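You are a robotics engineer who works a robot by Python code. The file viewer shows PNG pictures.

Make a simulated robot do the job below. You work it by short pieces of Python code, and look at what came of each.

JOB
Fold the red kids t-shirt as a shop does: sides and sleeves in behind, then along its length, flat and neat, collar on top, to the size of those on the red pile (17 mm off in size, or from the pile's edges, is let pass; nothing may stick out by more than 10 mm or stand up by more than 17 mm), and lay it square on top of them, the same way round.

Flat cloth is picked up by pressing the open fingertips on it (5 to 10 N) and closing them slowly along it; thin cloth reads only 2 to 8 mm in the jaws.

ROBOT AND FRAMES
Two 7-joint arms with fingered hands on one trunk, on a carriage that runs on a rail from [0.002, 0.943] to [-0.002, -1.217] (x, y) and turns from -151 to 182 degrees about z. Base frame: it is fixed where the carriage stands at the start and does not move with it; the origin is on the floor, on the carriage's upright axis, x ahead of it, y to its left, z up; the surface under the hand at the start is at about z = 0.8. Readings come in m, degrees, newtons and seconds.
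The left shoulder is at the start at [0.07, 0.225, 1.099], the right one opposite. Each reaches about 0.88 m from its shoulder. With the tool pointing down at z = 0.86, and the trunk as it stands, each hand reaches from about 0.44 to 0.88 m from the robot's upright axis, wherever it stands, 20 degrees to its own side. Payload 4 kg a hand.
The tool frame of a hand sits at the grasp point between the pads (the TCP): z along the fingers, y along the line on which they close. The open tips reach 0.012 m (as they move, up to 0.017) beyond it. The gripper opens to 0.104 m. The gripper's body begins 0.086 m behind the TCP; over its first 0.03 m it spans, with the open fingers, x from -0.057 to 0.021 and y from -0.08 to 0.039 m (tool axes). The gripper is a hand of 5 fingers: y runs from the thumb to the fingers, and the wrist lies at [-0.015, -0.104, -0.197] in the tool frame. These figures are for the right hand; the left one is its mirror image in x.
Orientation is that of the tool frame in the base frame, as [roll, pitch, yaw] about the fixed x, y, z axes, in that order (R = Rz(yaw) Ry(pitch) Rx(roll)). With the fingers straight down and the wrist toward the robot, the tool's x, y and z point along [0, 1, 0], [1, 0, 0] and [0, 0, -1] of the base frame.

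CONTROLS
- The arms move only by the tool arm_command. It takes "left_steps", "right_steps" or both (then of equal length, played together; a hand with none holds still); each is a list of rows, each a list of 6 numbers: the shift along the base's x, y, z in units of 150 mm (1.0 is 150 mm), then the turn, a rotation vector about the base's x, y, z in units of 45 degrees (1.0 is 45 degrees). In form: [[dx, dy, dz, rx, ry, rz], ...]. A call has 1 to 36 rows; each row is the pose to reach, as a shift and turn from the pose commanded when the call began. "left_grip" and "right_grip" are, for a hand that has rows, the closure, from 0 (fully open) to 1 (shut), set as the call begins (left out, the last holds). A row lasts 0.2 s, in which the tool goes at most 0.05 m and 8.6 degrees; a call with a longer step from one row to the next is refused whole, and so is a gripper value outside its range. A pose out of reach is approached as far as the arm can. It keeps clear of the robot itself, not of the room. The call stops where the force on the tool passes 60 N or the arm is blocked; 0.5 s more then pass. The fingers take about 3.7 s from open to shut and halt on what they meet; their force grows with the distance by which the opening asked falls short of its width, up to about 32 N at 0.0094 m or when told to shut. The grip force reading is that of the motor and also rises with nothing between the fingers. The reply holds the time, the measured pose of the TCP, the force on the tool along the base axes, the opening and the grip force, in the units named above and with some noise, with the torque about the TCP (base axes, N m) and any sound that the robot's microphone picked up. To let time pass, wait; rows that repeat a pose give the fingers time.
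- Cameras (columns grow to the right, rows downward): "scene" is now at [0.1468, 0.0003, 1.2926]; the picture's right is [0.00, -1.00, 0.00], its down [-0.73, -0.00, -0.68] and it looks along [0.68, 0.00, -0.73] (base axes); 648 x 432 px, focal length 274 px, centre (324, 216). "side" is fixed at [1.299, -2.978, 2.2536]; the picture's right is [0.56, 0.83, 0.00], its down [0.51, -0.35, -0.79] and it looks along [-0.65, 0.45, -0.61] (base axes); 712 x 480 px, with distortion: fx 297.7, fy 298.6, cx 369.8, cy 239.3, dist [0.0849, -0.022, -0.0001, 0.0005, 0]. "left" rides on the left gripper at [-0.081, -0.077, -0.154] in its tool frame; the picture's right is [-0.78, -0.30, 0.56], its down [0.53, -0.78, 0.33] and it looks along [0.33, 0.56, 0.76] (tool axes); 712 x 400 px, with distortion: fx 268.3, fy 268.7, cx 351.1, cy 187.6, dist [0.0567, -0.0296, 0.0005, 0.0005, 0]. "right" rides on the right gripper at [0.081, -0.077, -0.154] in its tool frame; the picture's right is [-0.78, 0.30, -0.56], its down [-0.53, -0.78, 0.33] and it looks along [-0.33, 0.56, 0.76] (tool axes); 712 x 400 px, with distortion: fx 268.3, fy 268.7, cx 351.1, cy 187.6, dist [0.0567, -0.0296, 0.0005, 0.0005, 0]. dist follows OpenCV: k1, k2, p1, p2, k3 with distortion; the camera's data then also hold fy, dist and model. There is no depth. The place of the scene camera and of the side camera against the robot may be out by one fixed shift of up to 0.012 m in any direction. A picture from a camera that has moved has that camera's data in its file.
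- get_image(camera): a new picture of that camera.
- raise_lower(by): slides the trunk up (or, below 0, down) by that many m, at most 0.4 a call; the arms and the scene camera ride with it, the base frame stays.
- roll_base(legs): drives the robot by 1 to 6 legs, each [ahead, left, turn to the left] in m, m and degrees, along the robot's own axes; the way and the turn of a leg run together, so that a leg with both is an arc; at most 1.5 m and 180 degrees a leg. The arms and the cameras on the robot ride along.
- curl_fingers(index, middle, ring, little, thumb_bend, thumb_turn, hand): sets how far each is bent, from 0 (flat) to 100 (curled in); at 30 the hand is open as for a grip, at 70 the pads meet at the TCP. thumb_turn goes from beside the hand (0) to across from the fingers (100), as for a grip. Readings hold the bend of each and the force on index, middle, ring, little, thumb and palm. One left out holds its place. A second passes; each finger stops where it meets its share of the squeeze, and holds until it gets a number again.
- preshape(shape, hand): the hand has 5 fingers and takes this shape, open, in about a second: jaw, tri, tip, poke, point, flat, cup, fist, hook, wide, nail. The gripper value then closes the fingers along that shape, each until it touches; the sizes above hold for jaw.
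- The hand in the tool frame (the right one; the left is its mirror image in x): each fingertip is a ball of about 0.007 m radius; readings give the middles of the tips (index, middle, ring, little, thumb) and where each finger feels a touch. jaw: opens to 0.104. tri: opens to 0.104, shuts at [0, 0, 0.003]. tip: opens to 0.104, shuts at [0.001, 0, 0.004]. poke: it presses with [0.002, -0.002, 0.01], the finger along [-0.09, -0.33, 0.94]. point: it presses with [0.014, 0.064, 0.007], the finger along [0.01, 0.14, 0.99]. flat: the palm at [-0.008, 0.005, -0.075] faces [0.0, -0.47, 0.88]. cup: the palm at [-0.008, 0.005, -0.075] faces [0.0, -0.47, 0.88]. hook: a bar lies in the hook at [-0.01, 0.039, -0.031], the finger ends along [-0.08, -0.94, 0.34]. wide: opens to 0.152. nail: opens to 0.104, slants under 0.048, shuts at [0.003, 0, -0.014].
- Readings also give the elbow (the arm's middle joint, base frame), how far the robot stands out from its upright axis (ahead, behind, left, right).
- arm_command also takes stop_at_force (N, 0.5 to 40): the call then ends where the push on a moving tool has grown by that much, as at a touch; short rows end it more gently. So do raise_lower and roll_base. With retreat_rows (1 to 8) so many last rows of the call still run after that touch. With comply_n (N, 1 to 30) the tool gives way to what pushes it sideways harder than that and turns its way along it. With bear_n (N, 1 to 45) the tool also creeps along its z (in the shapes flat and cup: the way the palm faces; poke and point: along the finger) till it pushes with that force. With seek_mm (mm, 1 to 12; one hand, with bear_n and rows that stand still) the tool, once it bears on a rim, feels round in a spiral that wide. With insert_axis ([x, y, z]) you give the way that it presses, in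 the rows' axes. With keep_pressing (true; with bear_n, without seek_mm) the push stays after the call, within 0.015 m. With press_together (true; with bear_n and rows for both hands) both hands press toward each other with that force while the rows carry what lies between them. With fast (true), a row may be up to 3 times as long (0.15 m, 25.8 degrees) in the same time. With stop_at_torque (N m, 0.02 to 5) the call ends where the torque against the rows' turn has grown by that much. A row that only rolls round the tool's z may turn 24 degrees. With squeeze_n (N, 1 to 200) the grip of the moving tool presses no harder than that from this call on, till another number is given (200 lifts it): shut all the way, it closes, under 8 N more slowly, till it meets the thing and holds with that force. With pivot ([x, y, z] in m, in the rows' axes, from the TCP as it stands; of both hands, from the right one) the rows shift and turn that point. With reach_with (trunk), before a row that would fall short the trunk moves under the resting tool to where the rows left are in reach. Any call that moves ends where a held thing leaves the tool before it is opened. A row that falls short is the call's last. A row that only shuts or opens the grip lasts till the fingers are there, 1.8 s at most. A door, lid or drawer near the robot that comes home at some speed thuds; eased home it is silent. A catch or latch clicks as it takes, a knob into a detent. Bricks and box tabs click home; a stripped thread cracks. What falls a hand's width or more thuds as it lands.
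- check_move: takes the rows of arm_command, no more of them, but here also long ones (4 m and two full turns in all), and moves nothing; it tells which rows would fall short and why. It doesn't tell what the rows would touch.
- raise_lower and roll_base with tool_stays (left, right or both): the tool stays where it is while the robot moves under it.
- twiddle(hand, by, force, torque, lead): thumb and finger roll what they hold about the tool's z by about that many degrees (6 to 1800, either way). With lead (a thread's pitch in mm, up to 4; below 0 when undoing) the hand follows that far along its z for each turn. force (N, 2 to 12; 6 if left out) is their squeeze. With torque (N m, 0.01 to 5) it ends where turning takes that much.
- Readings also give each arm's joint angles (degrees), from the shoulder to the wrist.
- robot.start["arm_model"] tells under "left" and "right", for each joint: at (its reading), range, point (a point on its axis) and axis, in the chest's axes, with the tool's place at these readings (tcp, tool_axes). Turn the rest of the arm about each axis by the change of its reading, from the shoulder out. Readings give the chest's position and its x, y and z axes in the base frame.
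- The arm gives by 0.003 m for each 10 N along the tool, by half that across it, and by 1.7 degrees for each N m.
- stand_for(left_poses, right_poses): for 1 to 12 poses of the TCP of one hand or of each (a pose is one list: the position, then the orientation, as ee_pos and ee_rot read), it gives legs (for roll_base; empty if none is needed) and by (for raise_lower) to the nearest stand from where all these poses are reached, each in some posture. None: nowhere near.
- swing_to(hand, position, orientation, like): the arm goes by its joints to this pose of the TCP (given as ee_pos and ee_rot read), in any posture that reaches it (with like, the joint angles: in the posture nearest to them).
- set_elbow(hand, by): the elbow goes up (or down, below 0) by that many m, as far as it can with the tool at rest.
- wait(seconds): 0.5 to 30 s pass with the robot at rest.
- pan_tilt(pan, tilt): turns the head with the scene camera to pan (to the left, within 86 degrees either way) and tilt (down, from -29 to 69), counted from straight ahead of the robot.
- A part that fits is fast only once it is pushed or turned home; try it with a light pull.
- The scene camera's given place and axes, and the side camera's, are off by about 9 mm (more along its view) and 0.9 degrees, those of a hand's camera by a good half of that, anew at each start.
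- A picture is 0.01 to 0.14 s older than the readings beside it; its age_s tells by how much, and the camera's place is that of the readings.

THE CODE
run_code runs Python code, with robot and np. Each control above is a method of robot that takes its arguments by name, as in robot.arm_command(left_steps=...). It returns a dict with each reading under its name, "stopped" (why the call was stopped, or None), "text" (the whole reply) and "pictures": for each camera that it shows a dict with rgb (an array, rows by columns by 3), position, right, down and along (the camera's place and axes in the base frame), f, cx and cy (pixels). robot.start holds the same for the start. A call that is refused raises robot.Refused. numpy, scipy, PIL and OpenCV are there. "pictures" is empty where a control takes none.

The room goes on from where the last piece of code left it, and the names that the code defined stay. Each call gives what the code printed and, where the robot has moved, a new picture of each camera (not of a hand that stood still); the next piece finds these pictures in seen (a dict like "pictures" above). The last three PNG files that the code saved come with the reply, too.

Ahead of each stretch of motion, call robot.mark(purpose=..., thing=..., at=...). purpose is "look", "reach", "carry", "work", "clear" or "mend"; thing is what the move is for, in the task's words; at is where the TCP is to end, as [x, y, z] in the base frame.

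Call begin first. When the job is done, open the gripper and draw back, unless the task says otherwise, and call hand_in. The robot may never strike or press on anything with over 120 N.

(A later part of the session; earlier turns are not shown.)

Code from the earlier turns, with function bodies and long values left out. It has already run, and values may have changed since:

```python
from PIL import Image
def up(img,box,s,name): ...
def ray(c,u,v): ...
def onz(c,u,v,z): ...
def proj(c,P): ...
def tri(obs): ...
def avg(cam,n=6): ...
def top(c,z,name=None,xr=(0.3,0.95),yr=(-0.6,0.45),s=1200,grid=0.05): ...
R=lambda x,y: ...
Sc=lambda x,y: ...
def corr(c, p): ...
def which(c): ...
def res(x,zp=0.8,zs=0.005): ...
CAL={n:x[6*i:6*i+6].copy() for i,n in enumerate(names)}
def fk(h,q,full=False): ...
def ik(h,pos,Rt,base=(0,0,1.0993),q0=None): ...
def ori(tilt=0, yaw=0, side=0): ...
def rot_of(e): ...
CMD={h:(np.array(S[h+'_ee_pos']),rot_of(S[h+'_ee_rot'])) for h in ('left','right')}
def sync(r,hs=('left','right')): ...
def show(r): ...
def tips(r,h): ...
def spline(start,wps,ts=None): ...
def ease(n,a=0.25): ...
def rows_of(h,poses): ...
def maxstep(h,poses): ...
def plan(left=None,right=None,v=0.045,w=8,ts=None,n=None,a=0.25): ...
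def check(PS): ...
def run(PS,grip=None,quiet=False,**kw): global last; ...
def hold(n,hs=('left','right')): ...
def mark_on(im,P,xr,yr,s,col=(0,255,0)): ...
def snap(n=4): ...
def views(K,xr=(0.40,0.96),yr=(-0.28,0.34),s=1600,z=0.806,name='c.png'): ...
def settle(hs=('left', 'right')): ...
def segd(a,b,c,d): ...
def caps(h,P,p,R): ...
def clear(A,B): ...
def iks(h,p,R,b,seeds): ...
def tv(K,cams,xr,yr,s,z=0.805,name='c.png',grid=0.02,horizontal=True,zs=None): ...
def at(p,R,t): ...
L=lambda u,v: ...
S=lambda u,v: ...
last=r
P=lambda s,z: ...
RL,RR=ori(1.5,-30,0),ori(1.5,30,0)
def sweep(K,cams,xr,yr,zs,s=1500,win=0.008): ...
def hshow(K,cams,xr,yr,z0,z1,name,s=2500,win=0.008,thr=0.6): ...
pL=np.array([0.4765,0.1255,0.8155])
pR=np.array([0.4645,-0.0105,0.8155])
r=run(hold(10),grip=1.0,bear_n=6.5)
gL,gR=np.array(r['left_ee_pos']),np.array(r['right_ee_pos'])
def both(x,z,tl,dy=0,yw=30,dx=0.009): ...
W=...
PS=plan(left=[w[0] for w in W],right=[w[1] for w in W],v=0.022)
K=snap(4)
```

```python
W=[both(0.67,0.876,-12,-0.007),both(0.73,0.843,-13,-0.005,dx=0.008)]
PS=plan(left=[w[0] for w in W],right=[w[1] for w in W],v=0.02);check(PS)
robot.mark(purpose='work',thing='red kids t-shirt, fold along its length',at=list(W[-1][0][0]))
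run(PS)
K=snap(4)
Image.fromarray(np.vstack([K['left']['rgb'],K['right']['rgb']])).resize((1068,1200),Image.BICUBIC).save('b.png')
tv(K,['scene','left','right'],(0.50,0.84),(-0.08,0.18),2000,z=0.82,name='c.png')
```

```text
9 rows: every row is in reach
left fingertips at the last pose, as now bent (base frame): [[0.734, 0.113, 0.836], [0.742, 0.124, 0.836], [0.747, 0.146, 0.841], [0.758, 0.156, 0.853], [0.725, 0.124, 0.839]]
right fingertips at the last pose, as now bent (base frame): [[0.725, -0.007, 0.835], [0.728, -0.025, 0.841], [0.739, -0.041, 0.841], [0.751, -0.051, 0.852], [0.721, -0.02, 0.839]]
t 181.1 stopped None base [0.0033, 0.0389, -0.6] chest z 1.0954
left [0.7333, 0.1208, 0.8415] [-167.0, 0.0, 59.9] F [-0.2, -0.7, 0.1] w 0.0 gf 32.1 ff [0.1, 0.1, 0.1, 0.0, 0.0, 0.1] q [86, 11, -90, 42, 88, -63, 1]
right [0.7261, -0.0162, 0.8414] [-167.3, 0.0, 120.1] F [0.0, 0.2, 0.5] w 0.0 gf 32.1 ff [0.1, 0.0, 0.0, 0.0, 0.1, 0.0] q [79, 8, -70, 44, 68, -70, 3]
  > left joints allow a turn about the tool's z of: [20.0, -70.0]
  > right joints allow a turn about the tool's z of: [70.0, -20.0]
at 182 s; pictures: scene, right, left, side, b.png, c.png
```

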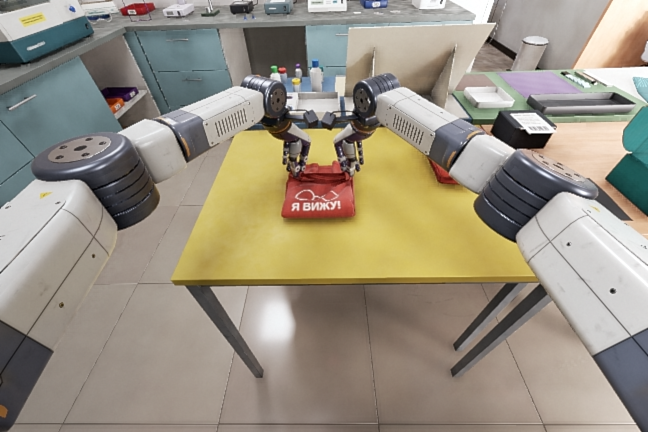

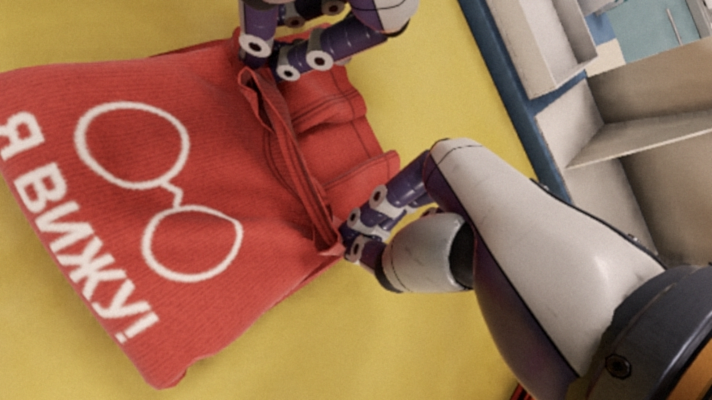

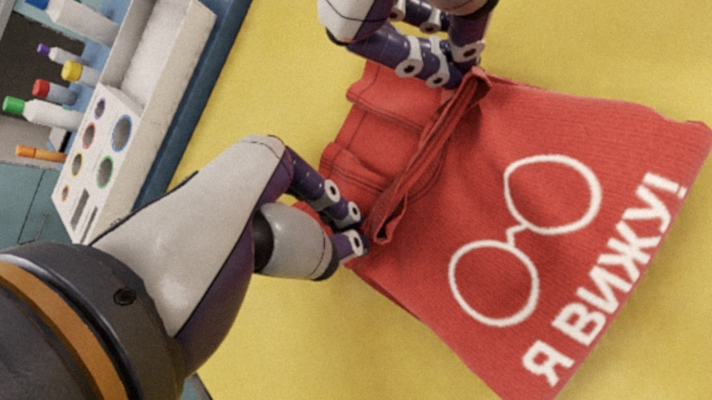

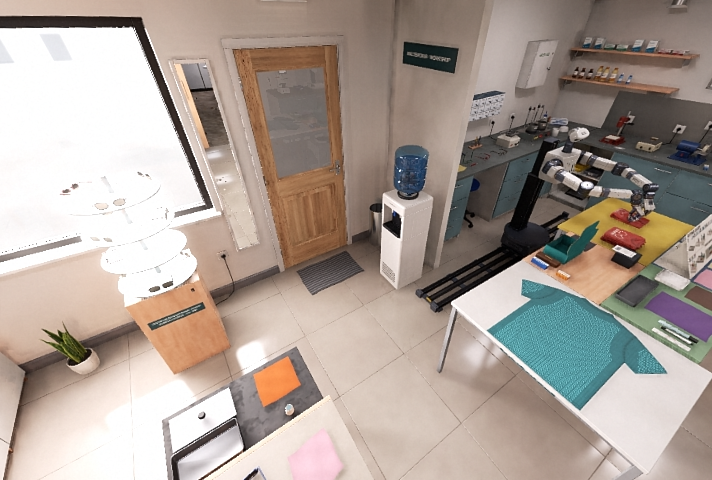

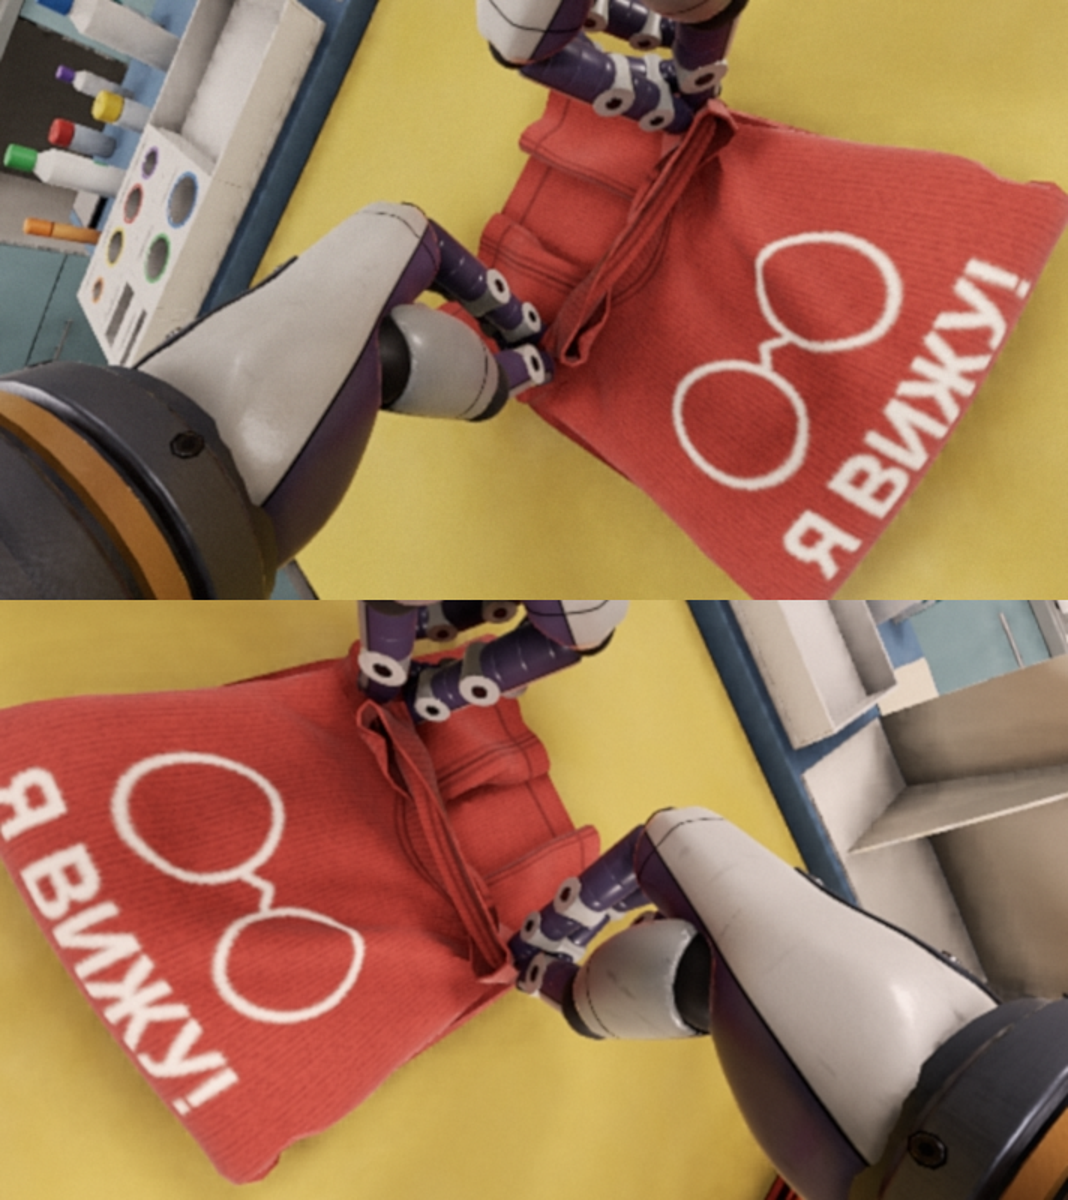

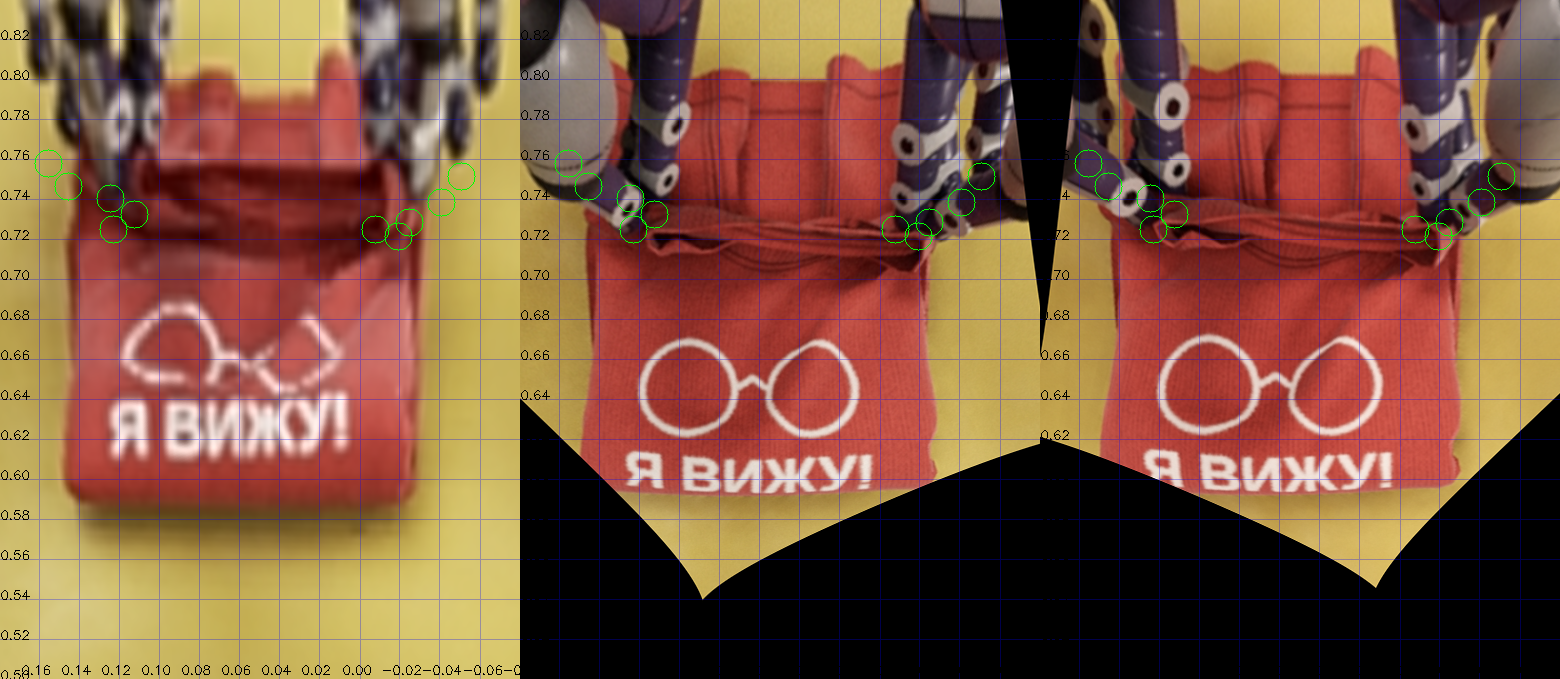

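```python
c0=corr(robot.start['pictures']['scene'],CAL['scene'])
a=top(c0,0.805,xr=(0.40,0.98),yr=(-0.28,0.34),s=1800,grid=0.02);Image.fromarray(a).save('a.png')
b=top(c0,0.857,xr=(0.66,0.98),yr=(-0.48,-0.20),s=3000,grid=0.02);Image.fromarray(b).save('b.png')
up(K['scene']['rgb'],(270,140,370,230),10,'c.png')
```

```text
at 182 s; pictures: a.png, b.png, c.png
```

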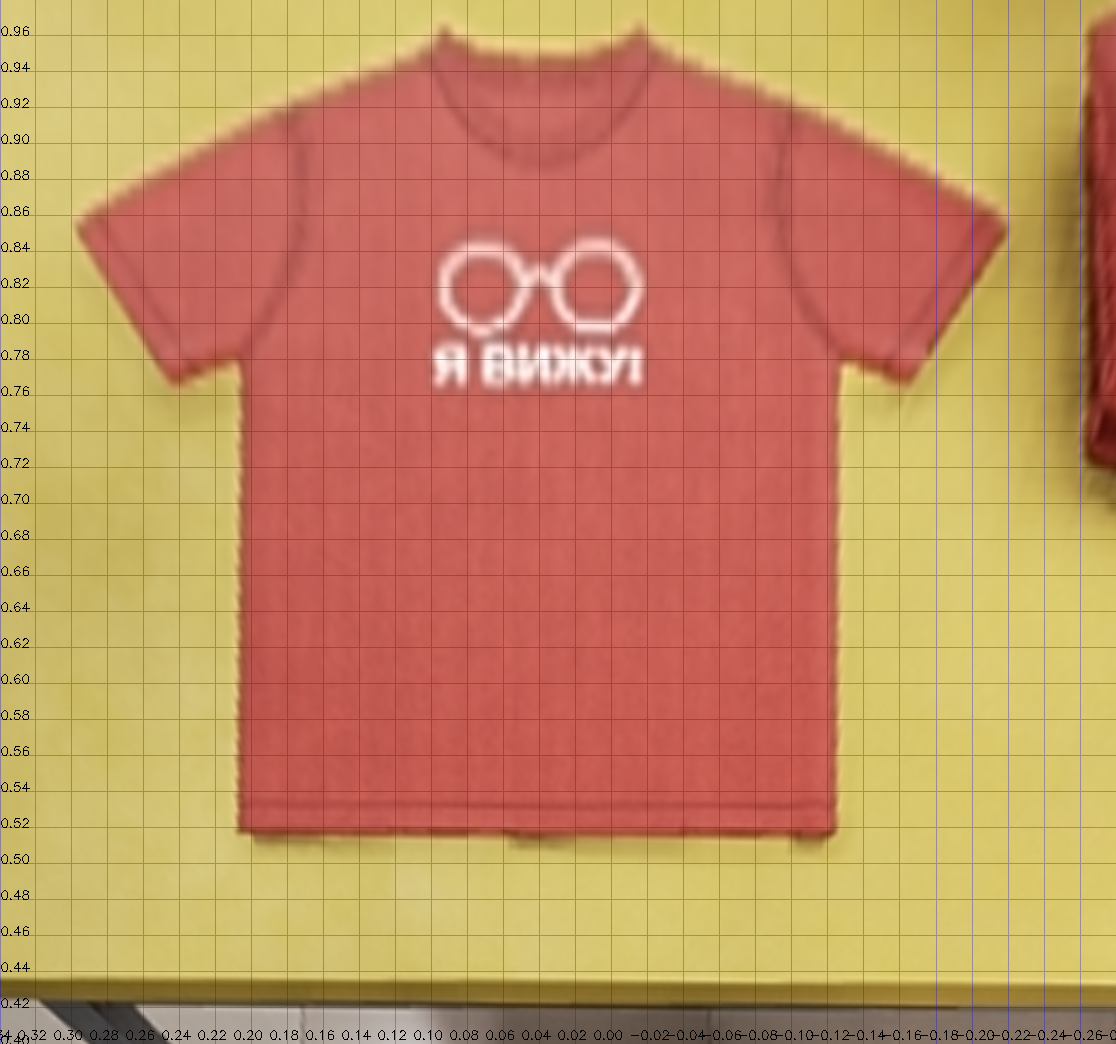

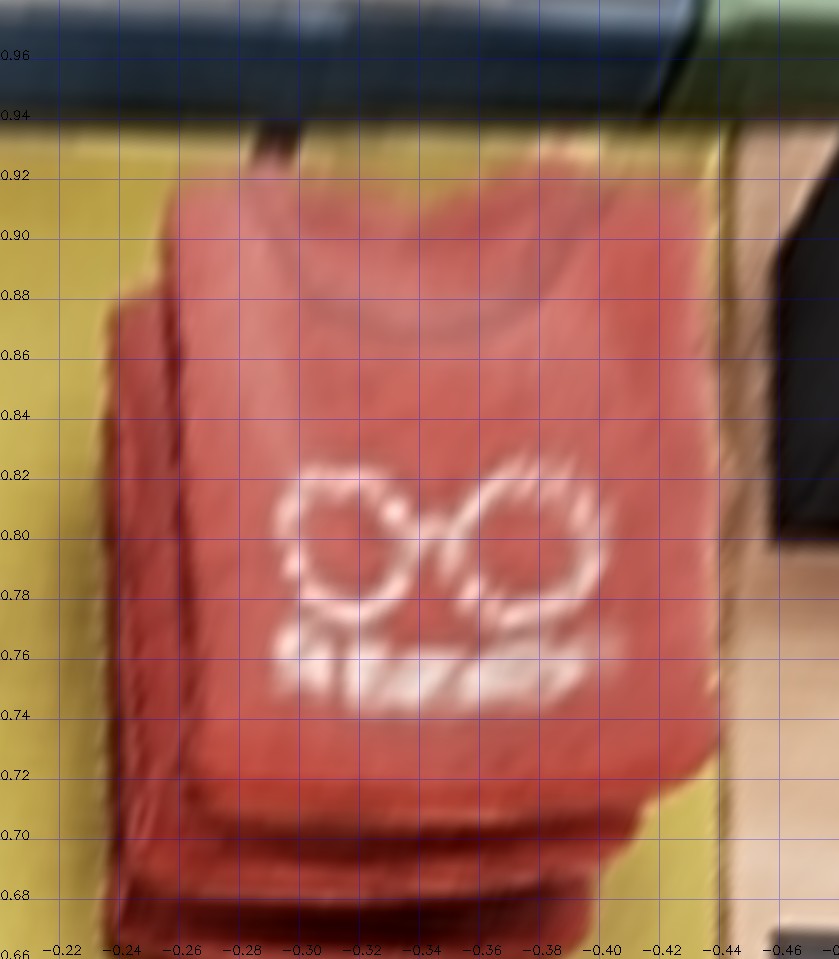

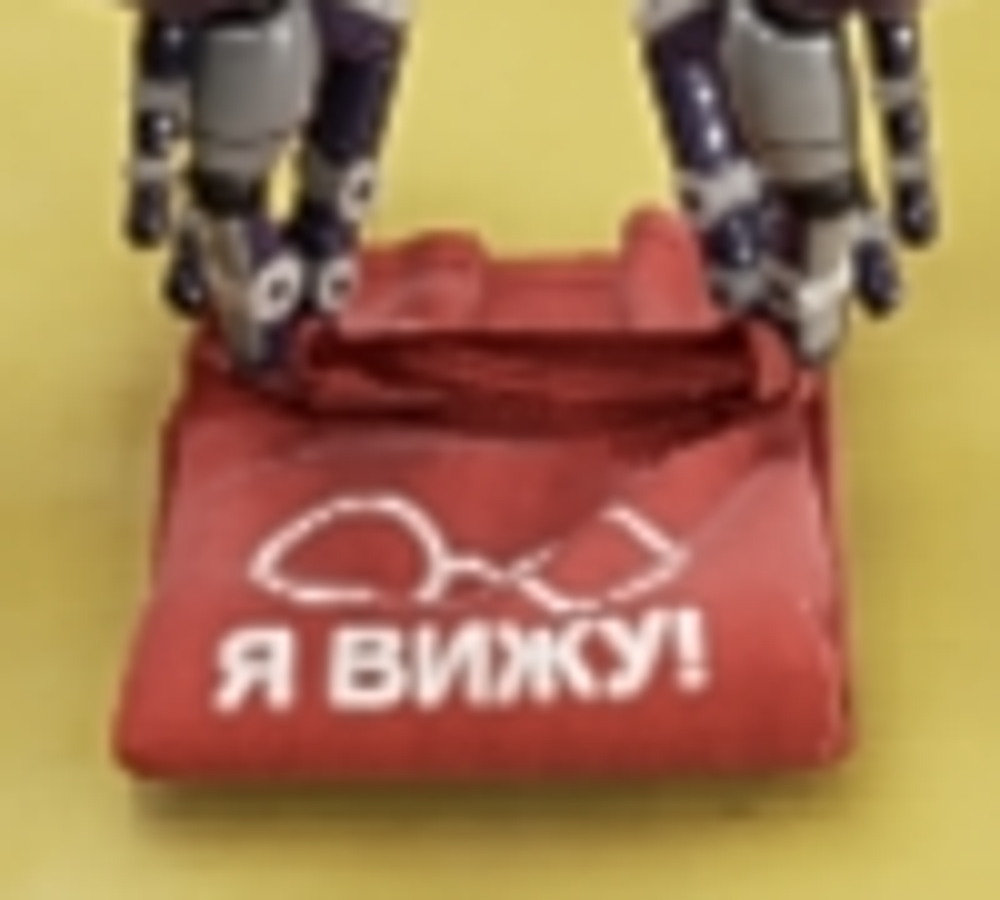

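```python
W=[both(0.722,0.89,-10,-0.004,dx=0.008),both(0.717,0.955,-6,-0.003,dx=0.008)]
PS=plan(left=[w[0] for w in W],right=[w[1] for w in W],v=0.02);check(PS)
robot.mark(purpose='mend',thing='red kids t-shirt, place of the length fold',at=list(W[-1][0][0]))
run(PS)
K=snap(4)
Image.fromarray(np.vstack([K['left']['rgb'],K['right']['rgb']])).resize((1068,1200),Image.BICUBIC).save('b.png')
tv(K,['scene','left','right'],(0.54,0.88),(-0.08,0.18),2000,z=0.805,name='c.png')
```

```text
7 rows: every row is in reach
left fingertips at the last pose, as now bent (base frame): [[0.721, 0.115, 0.948], [0.729, 0.126, 0.949], [0.734, 0.148, 0.953], [0.744, 0.159, 0.965], [0.713, 0.125, 0.95]]
right fingertips at the last pose, as now bent (base frame): [[0.712, -0.005, 0.948], [0.715, -0.023, 0.952], [0.726, -0.039, 0.953], [0.737, -0.05, 0.965], [0.709, -0.018, 0.951]]
t 183.8 stopped None base [0.0033, 0.0389, -0.6] chest z 1.0968
left [0.7207, 0.1226, 0.9531] [-174.0, 0.1, 60.0] F [0.0, -0.4, -0.3] w 0.0 gf 31.9 ff [0.0, 0.1, 0.1, 0.0, 0.0, 0.0] q [95, 20, -88, 59, 87, -65, 10]
right [0.7128, -0.014, 0.9531] [-173.9, -0.1, 119.9] F [0.3, 0.2, 0.2] w 0.0 gf 32.4 ff [0.0, 0.0, 0.0, 0.0, 0.0, 0.0] q [86, 15, -68, 59, 69, -75, 11]
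  > left joints allow a turn about the tool's z of: [40.0, -90.0]
  > right joints allow a turn about the tool's z of: [90.0, -40.0]
at 184 s; pictures: scene, right, left, side, b.png, c.png
```

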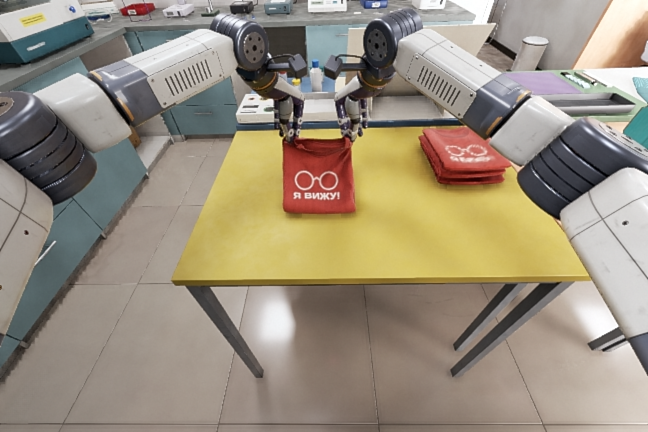

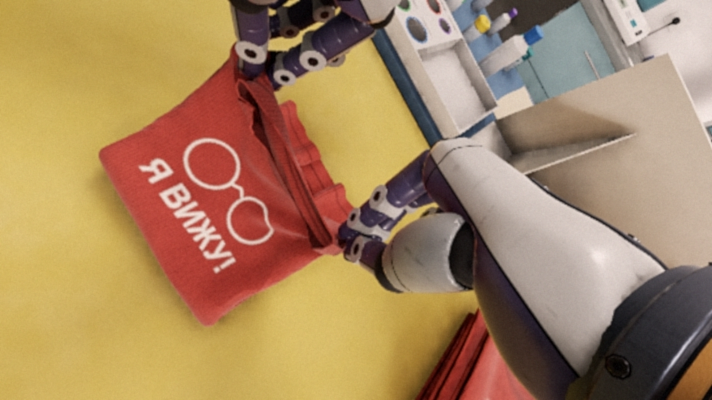

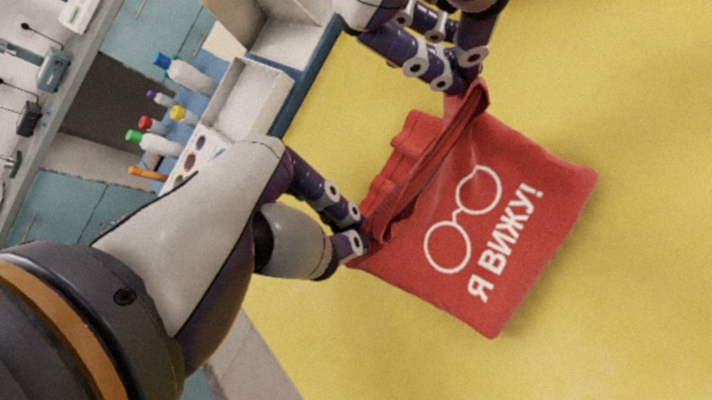

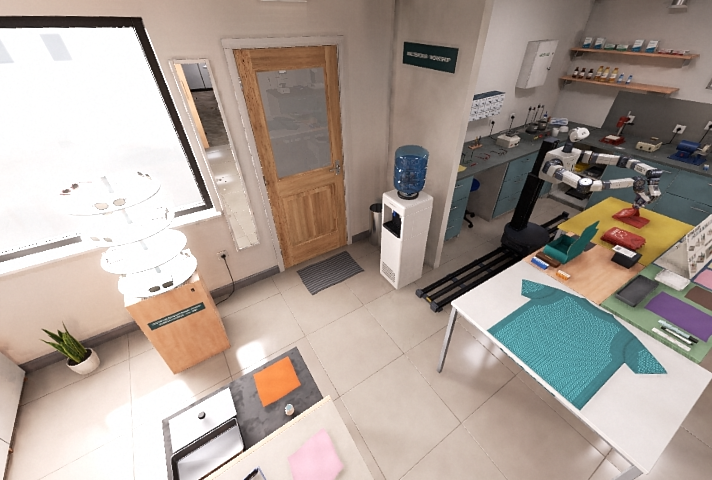

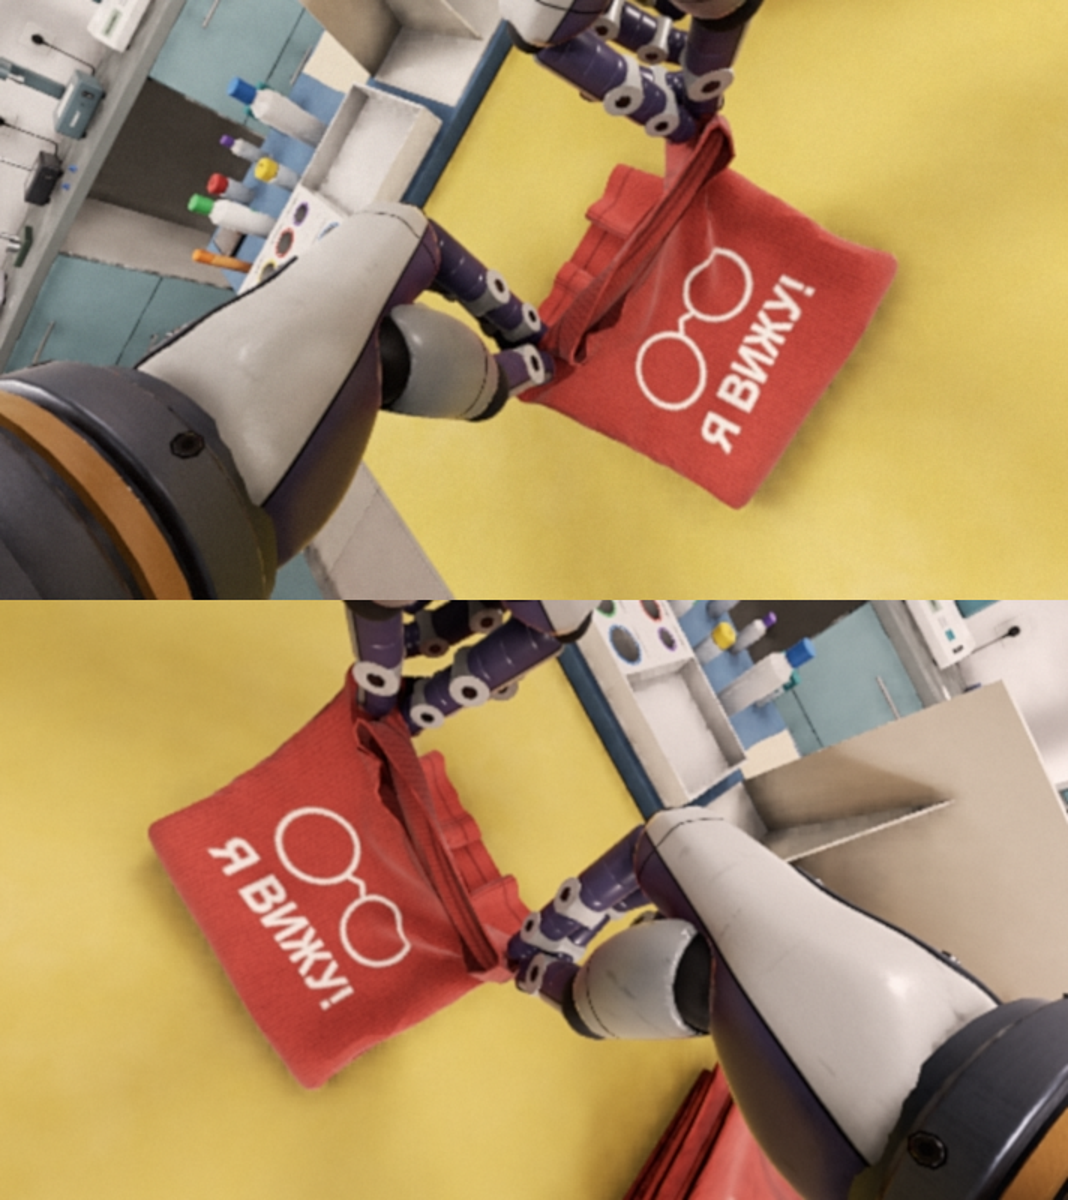

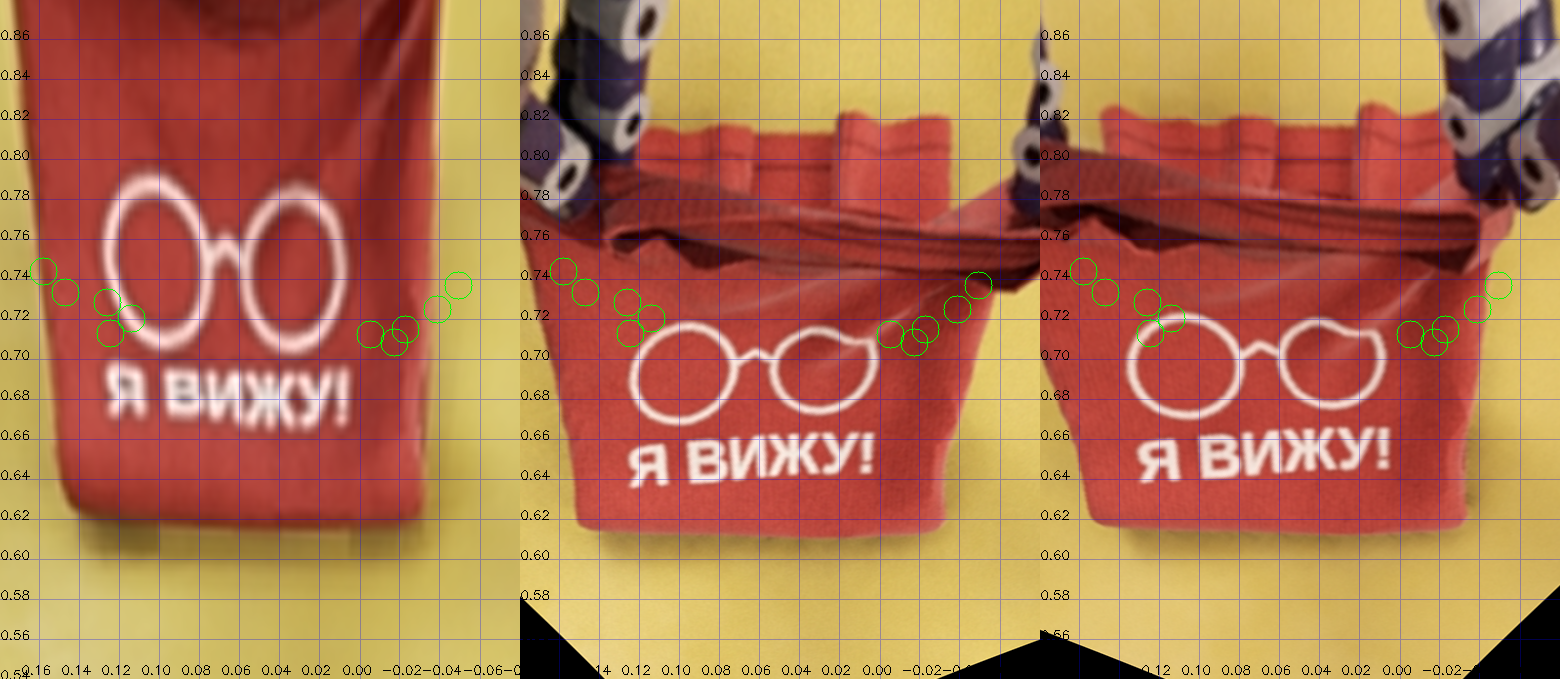

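```python
W=[both(0.742,0.927,-6,-0.003,dx=0.007),both(0.764,0.888,-5,-0.003,dx=0.006),both(0.776,0.836,-4,-0.003,dx=0.006)]
PS=plan(left=[w[0] for w in W],right=[w[1] for w in W],v=0.022);check(PS)
robot.mark(purpose='work',thing='red kids t-shirt, fold along its length',at=list(W[-1][0][0]))
run(PS)
K=snap(4)
Image.fromarray(np.vstack([K['left']['rgb'],K['right']['rgb']])).resize((1068,1200),Image.BICUBIC).save('b.png')
tv(K,['scene','left','right'],(0.56,0.88),(-0.08,0.18),2000,z=0.82,name='c.png')
```

```text
8 rows: every row is in reach
left fingertips at the last pose, as now bent (base frame): [[0.779, 0.115, 0.829], [0.787, 0.126, 0.83], [0.792, 0.148, 0.834], [0.802, 0.159, 0.846], [0.771, 0.125, 0.831]]
right fingertips at the last pose, as now bent (base frame): [[0.773, -0.005, 0.829], [0.775, -0.023, 0.833], [0.786, -0.039, 0.834], [0.797, -0.05, 0.846], [0.769, -0.018, 0.832]]
t 186.0 stopped None base [0.0033, 0.0389, -0.6] chest z 1.0968
left [0.779, 0.122, 0.8349] [-175.9, 0.2, 59.9] F [0.3, -0.5, 1.0] w 0.0 gf 32.0 ff [0.1, 0.0, 0.0, 0.1, 0.0, 0.0] q [83, 8, -84, 31, 87, -54, -8]
right [0.7726, -0.0145, 0.8344] [-176.1, 0.0, 119.9] F [0.3, -0.1, 1.2] w 0.0 gf 32.0 ff [0.0, 0.0, 0.0, 0.0, 0.1, 0.0] q [78, 4, -66, 33, 68, -59, -5]
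  > left joints allow a turn about the tool's z of: [10.0, -60.0]
  > right joints allow a turn about the tool's z of: [60.0, -10.0]
at 186 s; pictures: scene, right, left, side, b.png, c.png
```

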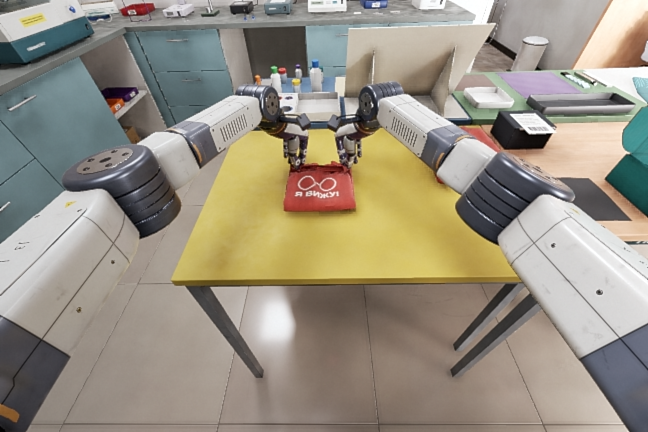

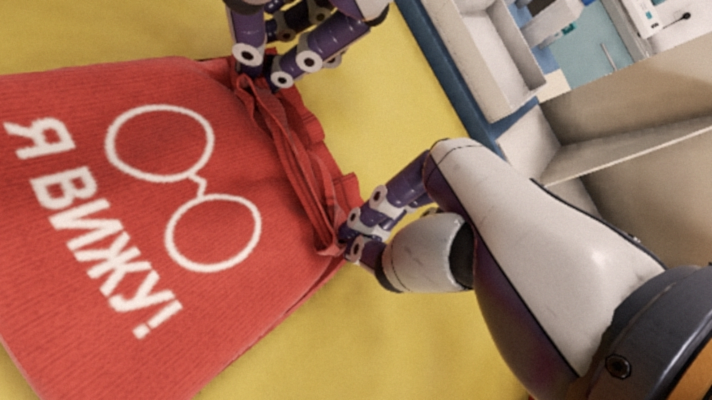

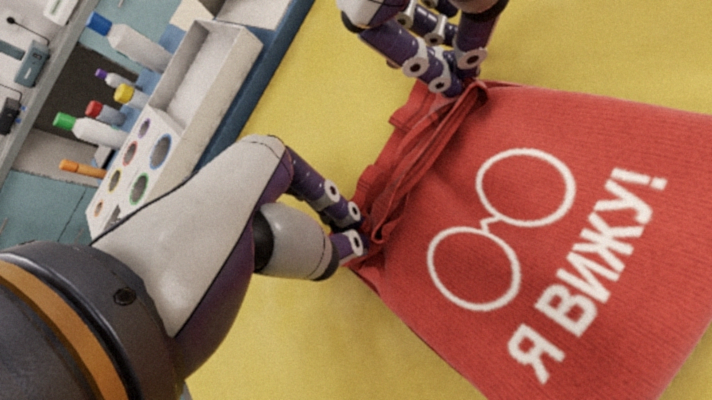

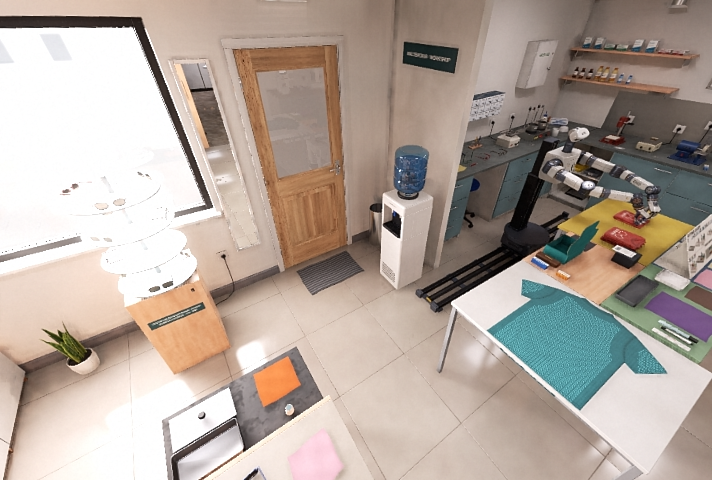

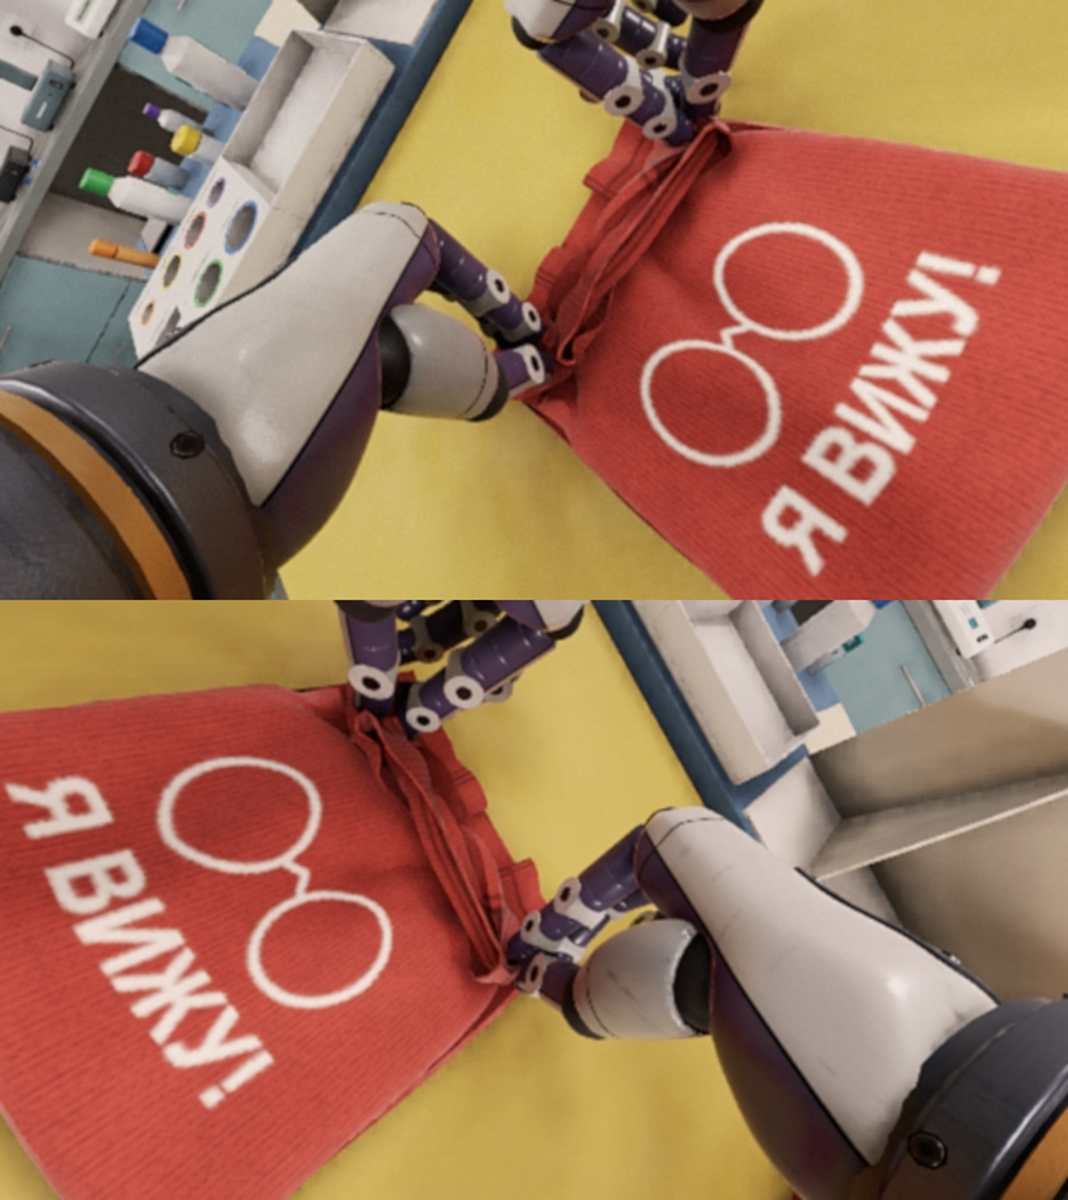

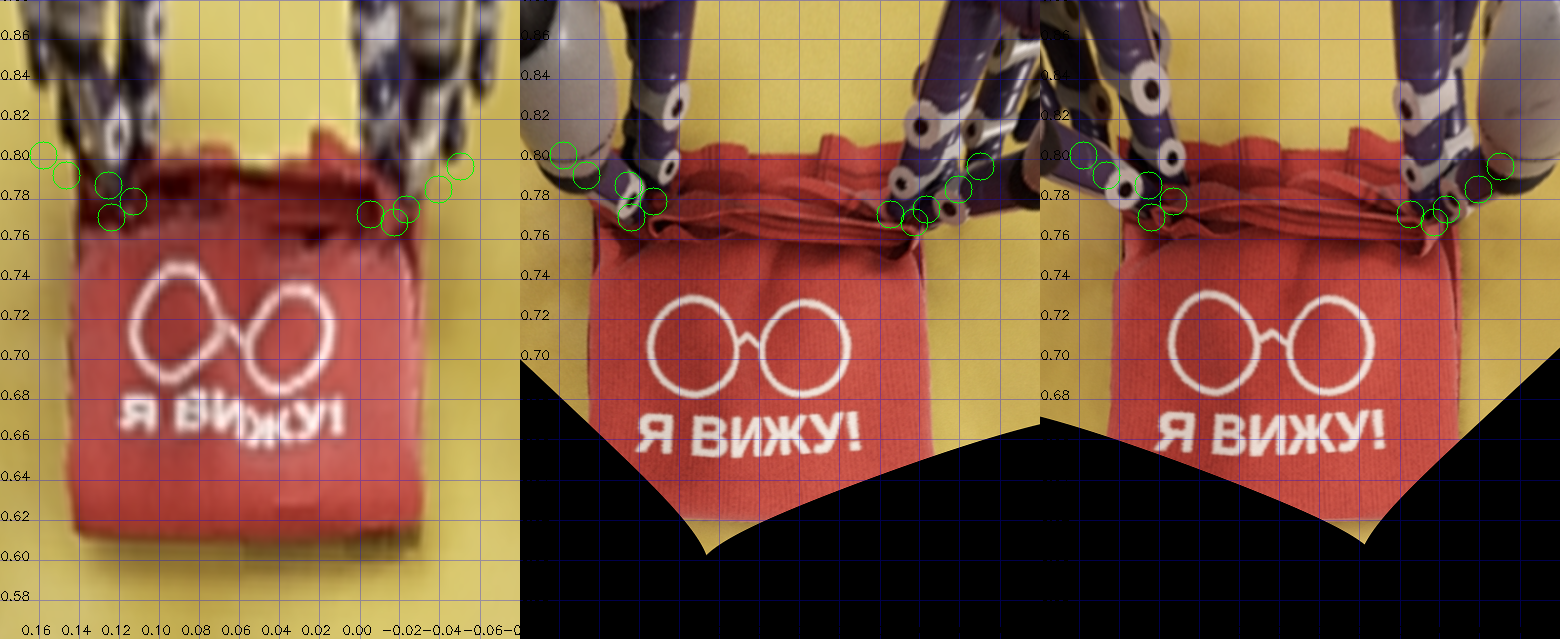

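```python
TH2=np.array([0,-0.0265,0.003])
tl0,tr0=tips(last,'left')[4],tips(last,'right')[4];print(tl0,tr0)
R8L,R8R=ori(9,-28,0),ori(9,28,0)
robot.mark(purpose='work',thing='collar of the red kids t-shirt',at=list(at(tl0+[-0.008,0,0.001],R8L,TH2)[0]))
PS=plan(left=[at(tl0+[-0.009,0.002,0.001],R8L,TH2)],right=[at(tr0+[-0.009,-0.002,0.001],R8R,TH2)],n=7,a=0)
check(PS);run(PS,grip=0.635)
K=snap(4)
Image.fromarray(np.vstack([K['left']['rgb'],K['right']['rgb']])).resize((1068,1200),Image.BICUBIC).save('b.png')
tv(K,['scene','left','right'],(0.60,0.88),(-0.07,0.17),2300,z=0.825,name='c.png')
print(np.round(tips(last,'left'),4),np.round(tips(last,'right'),4))
```

```text
[0.7714942  0.12414084 0.83143882] [ 0.76863954 -0.01746949  0.83142731]
7 rows: every row is in reach
left fingertips at the last pose, as now bent (base frame): [[0.787, 0.106, 0.834], [0.794, 0.118, 0.835], [0.797, 0.14, 0.837], [0.804, 0.153, 0.85], [0.778, 0.116, 0.833]]
right fingertips at the last pose, as now bent (base frame): [[0.783, 0.002, 0.834], [0.785, -0.017, 0.836], [0.794, -0.033, 0.838], [0.802, -0.046, 0.85], [0.778, -0.011, 0.834]]
t 187.8 stopped None base [0.0033, 0.0389, -0.6] chest z 1.0973
left [0.7845, 0.1146, 0.8375] [171.3, 0.1, 61.8] F [0.4, -0.1, 0.1] w 0.0393 gf 0.1 ff [0.0, 0.1, 0.0, 0.1, 0.1, 0.0] q [82, 18, -90, 51, 80, -38, 8]
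right [0.782, -0.0079, 0.8378] [171.1, -0.1, 118.2] F [0.2, 0.0, 0.3] w 0.0396 gf 0.0 ff [0.0, 0.1, 0.1, 0.1, 0.0, 0.1] q [74, 13, -69, 50, 62, -47, 7]
  > left joints allow a turn about the tool's z of: [30.0, -80.0]
  > right joints allow a turn about the tool's z of: [80.0, -30.0]
[[0.805  0.0971 0.8379]
 [0.8127 0.1121 0.8378]
 [0.8214 0.1261 0.8412]
 [0.8282 0.1402 0.8533]
 [0.7615 0.1267 0.8292]] [[ 0.8022  0.0107  0.8374]
 [ 0.8107 -0.0052  0.8379]
 [ 0.818  -0.0193  0.8422]
 [ 0.8257 -0.0329  0.8542]
 [ 0.7594 -0.0201  0.83  ]]
at 188 s; pictures: scene, right, left, side, b.png, c.png
```

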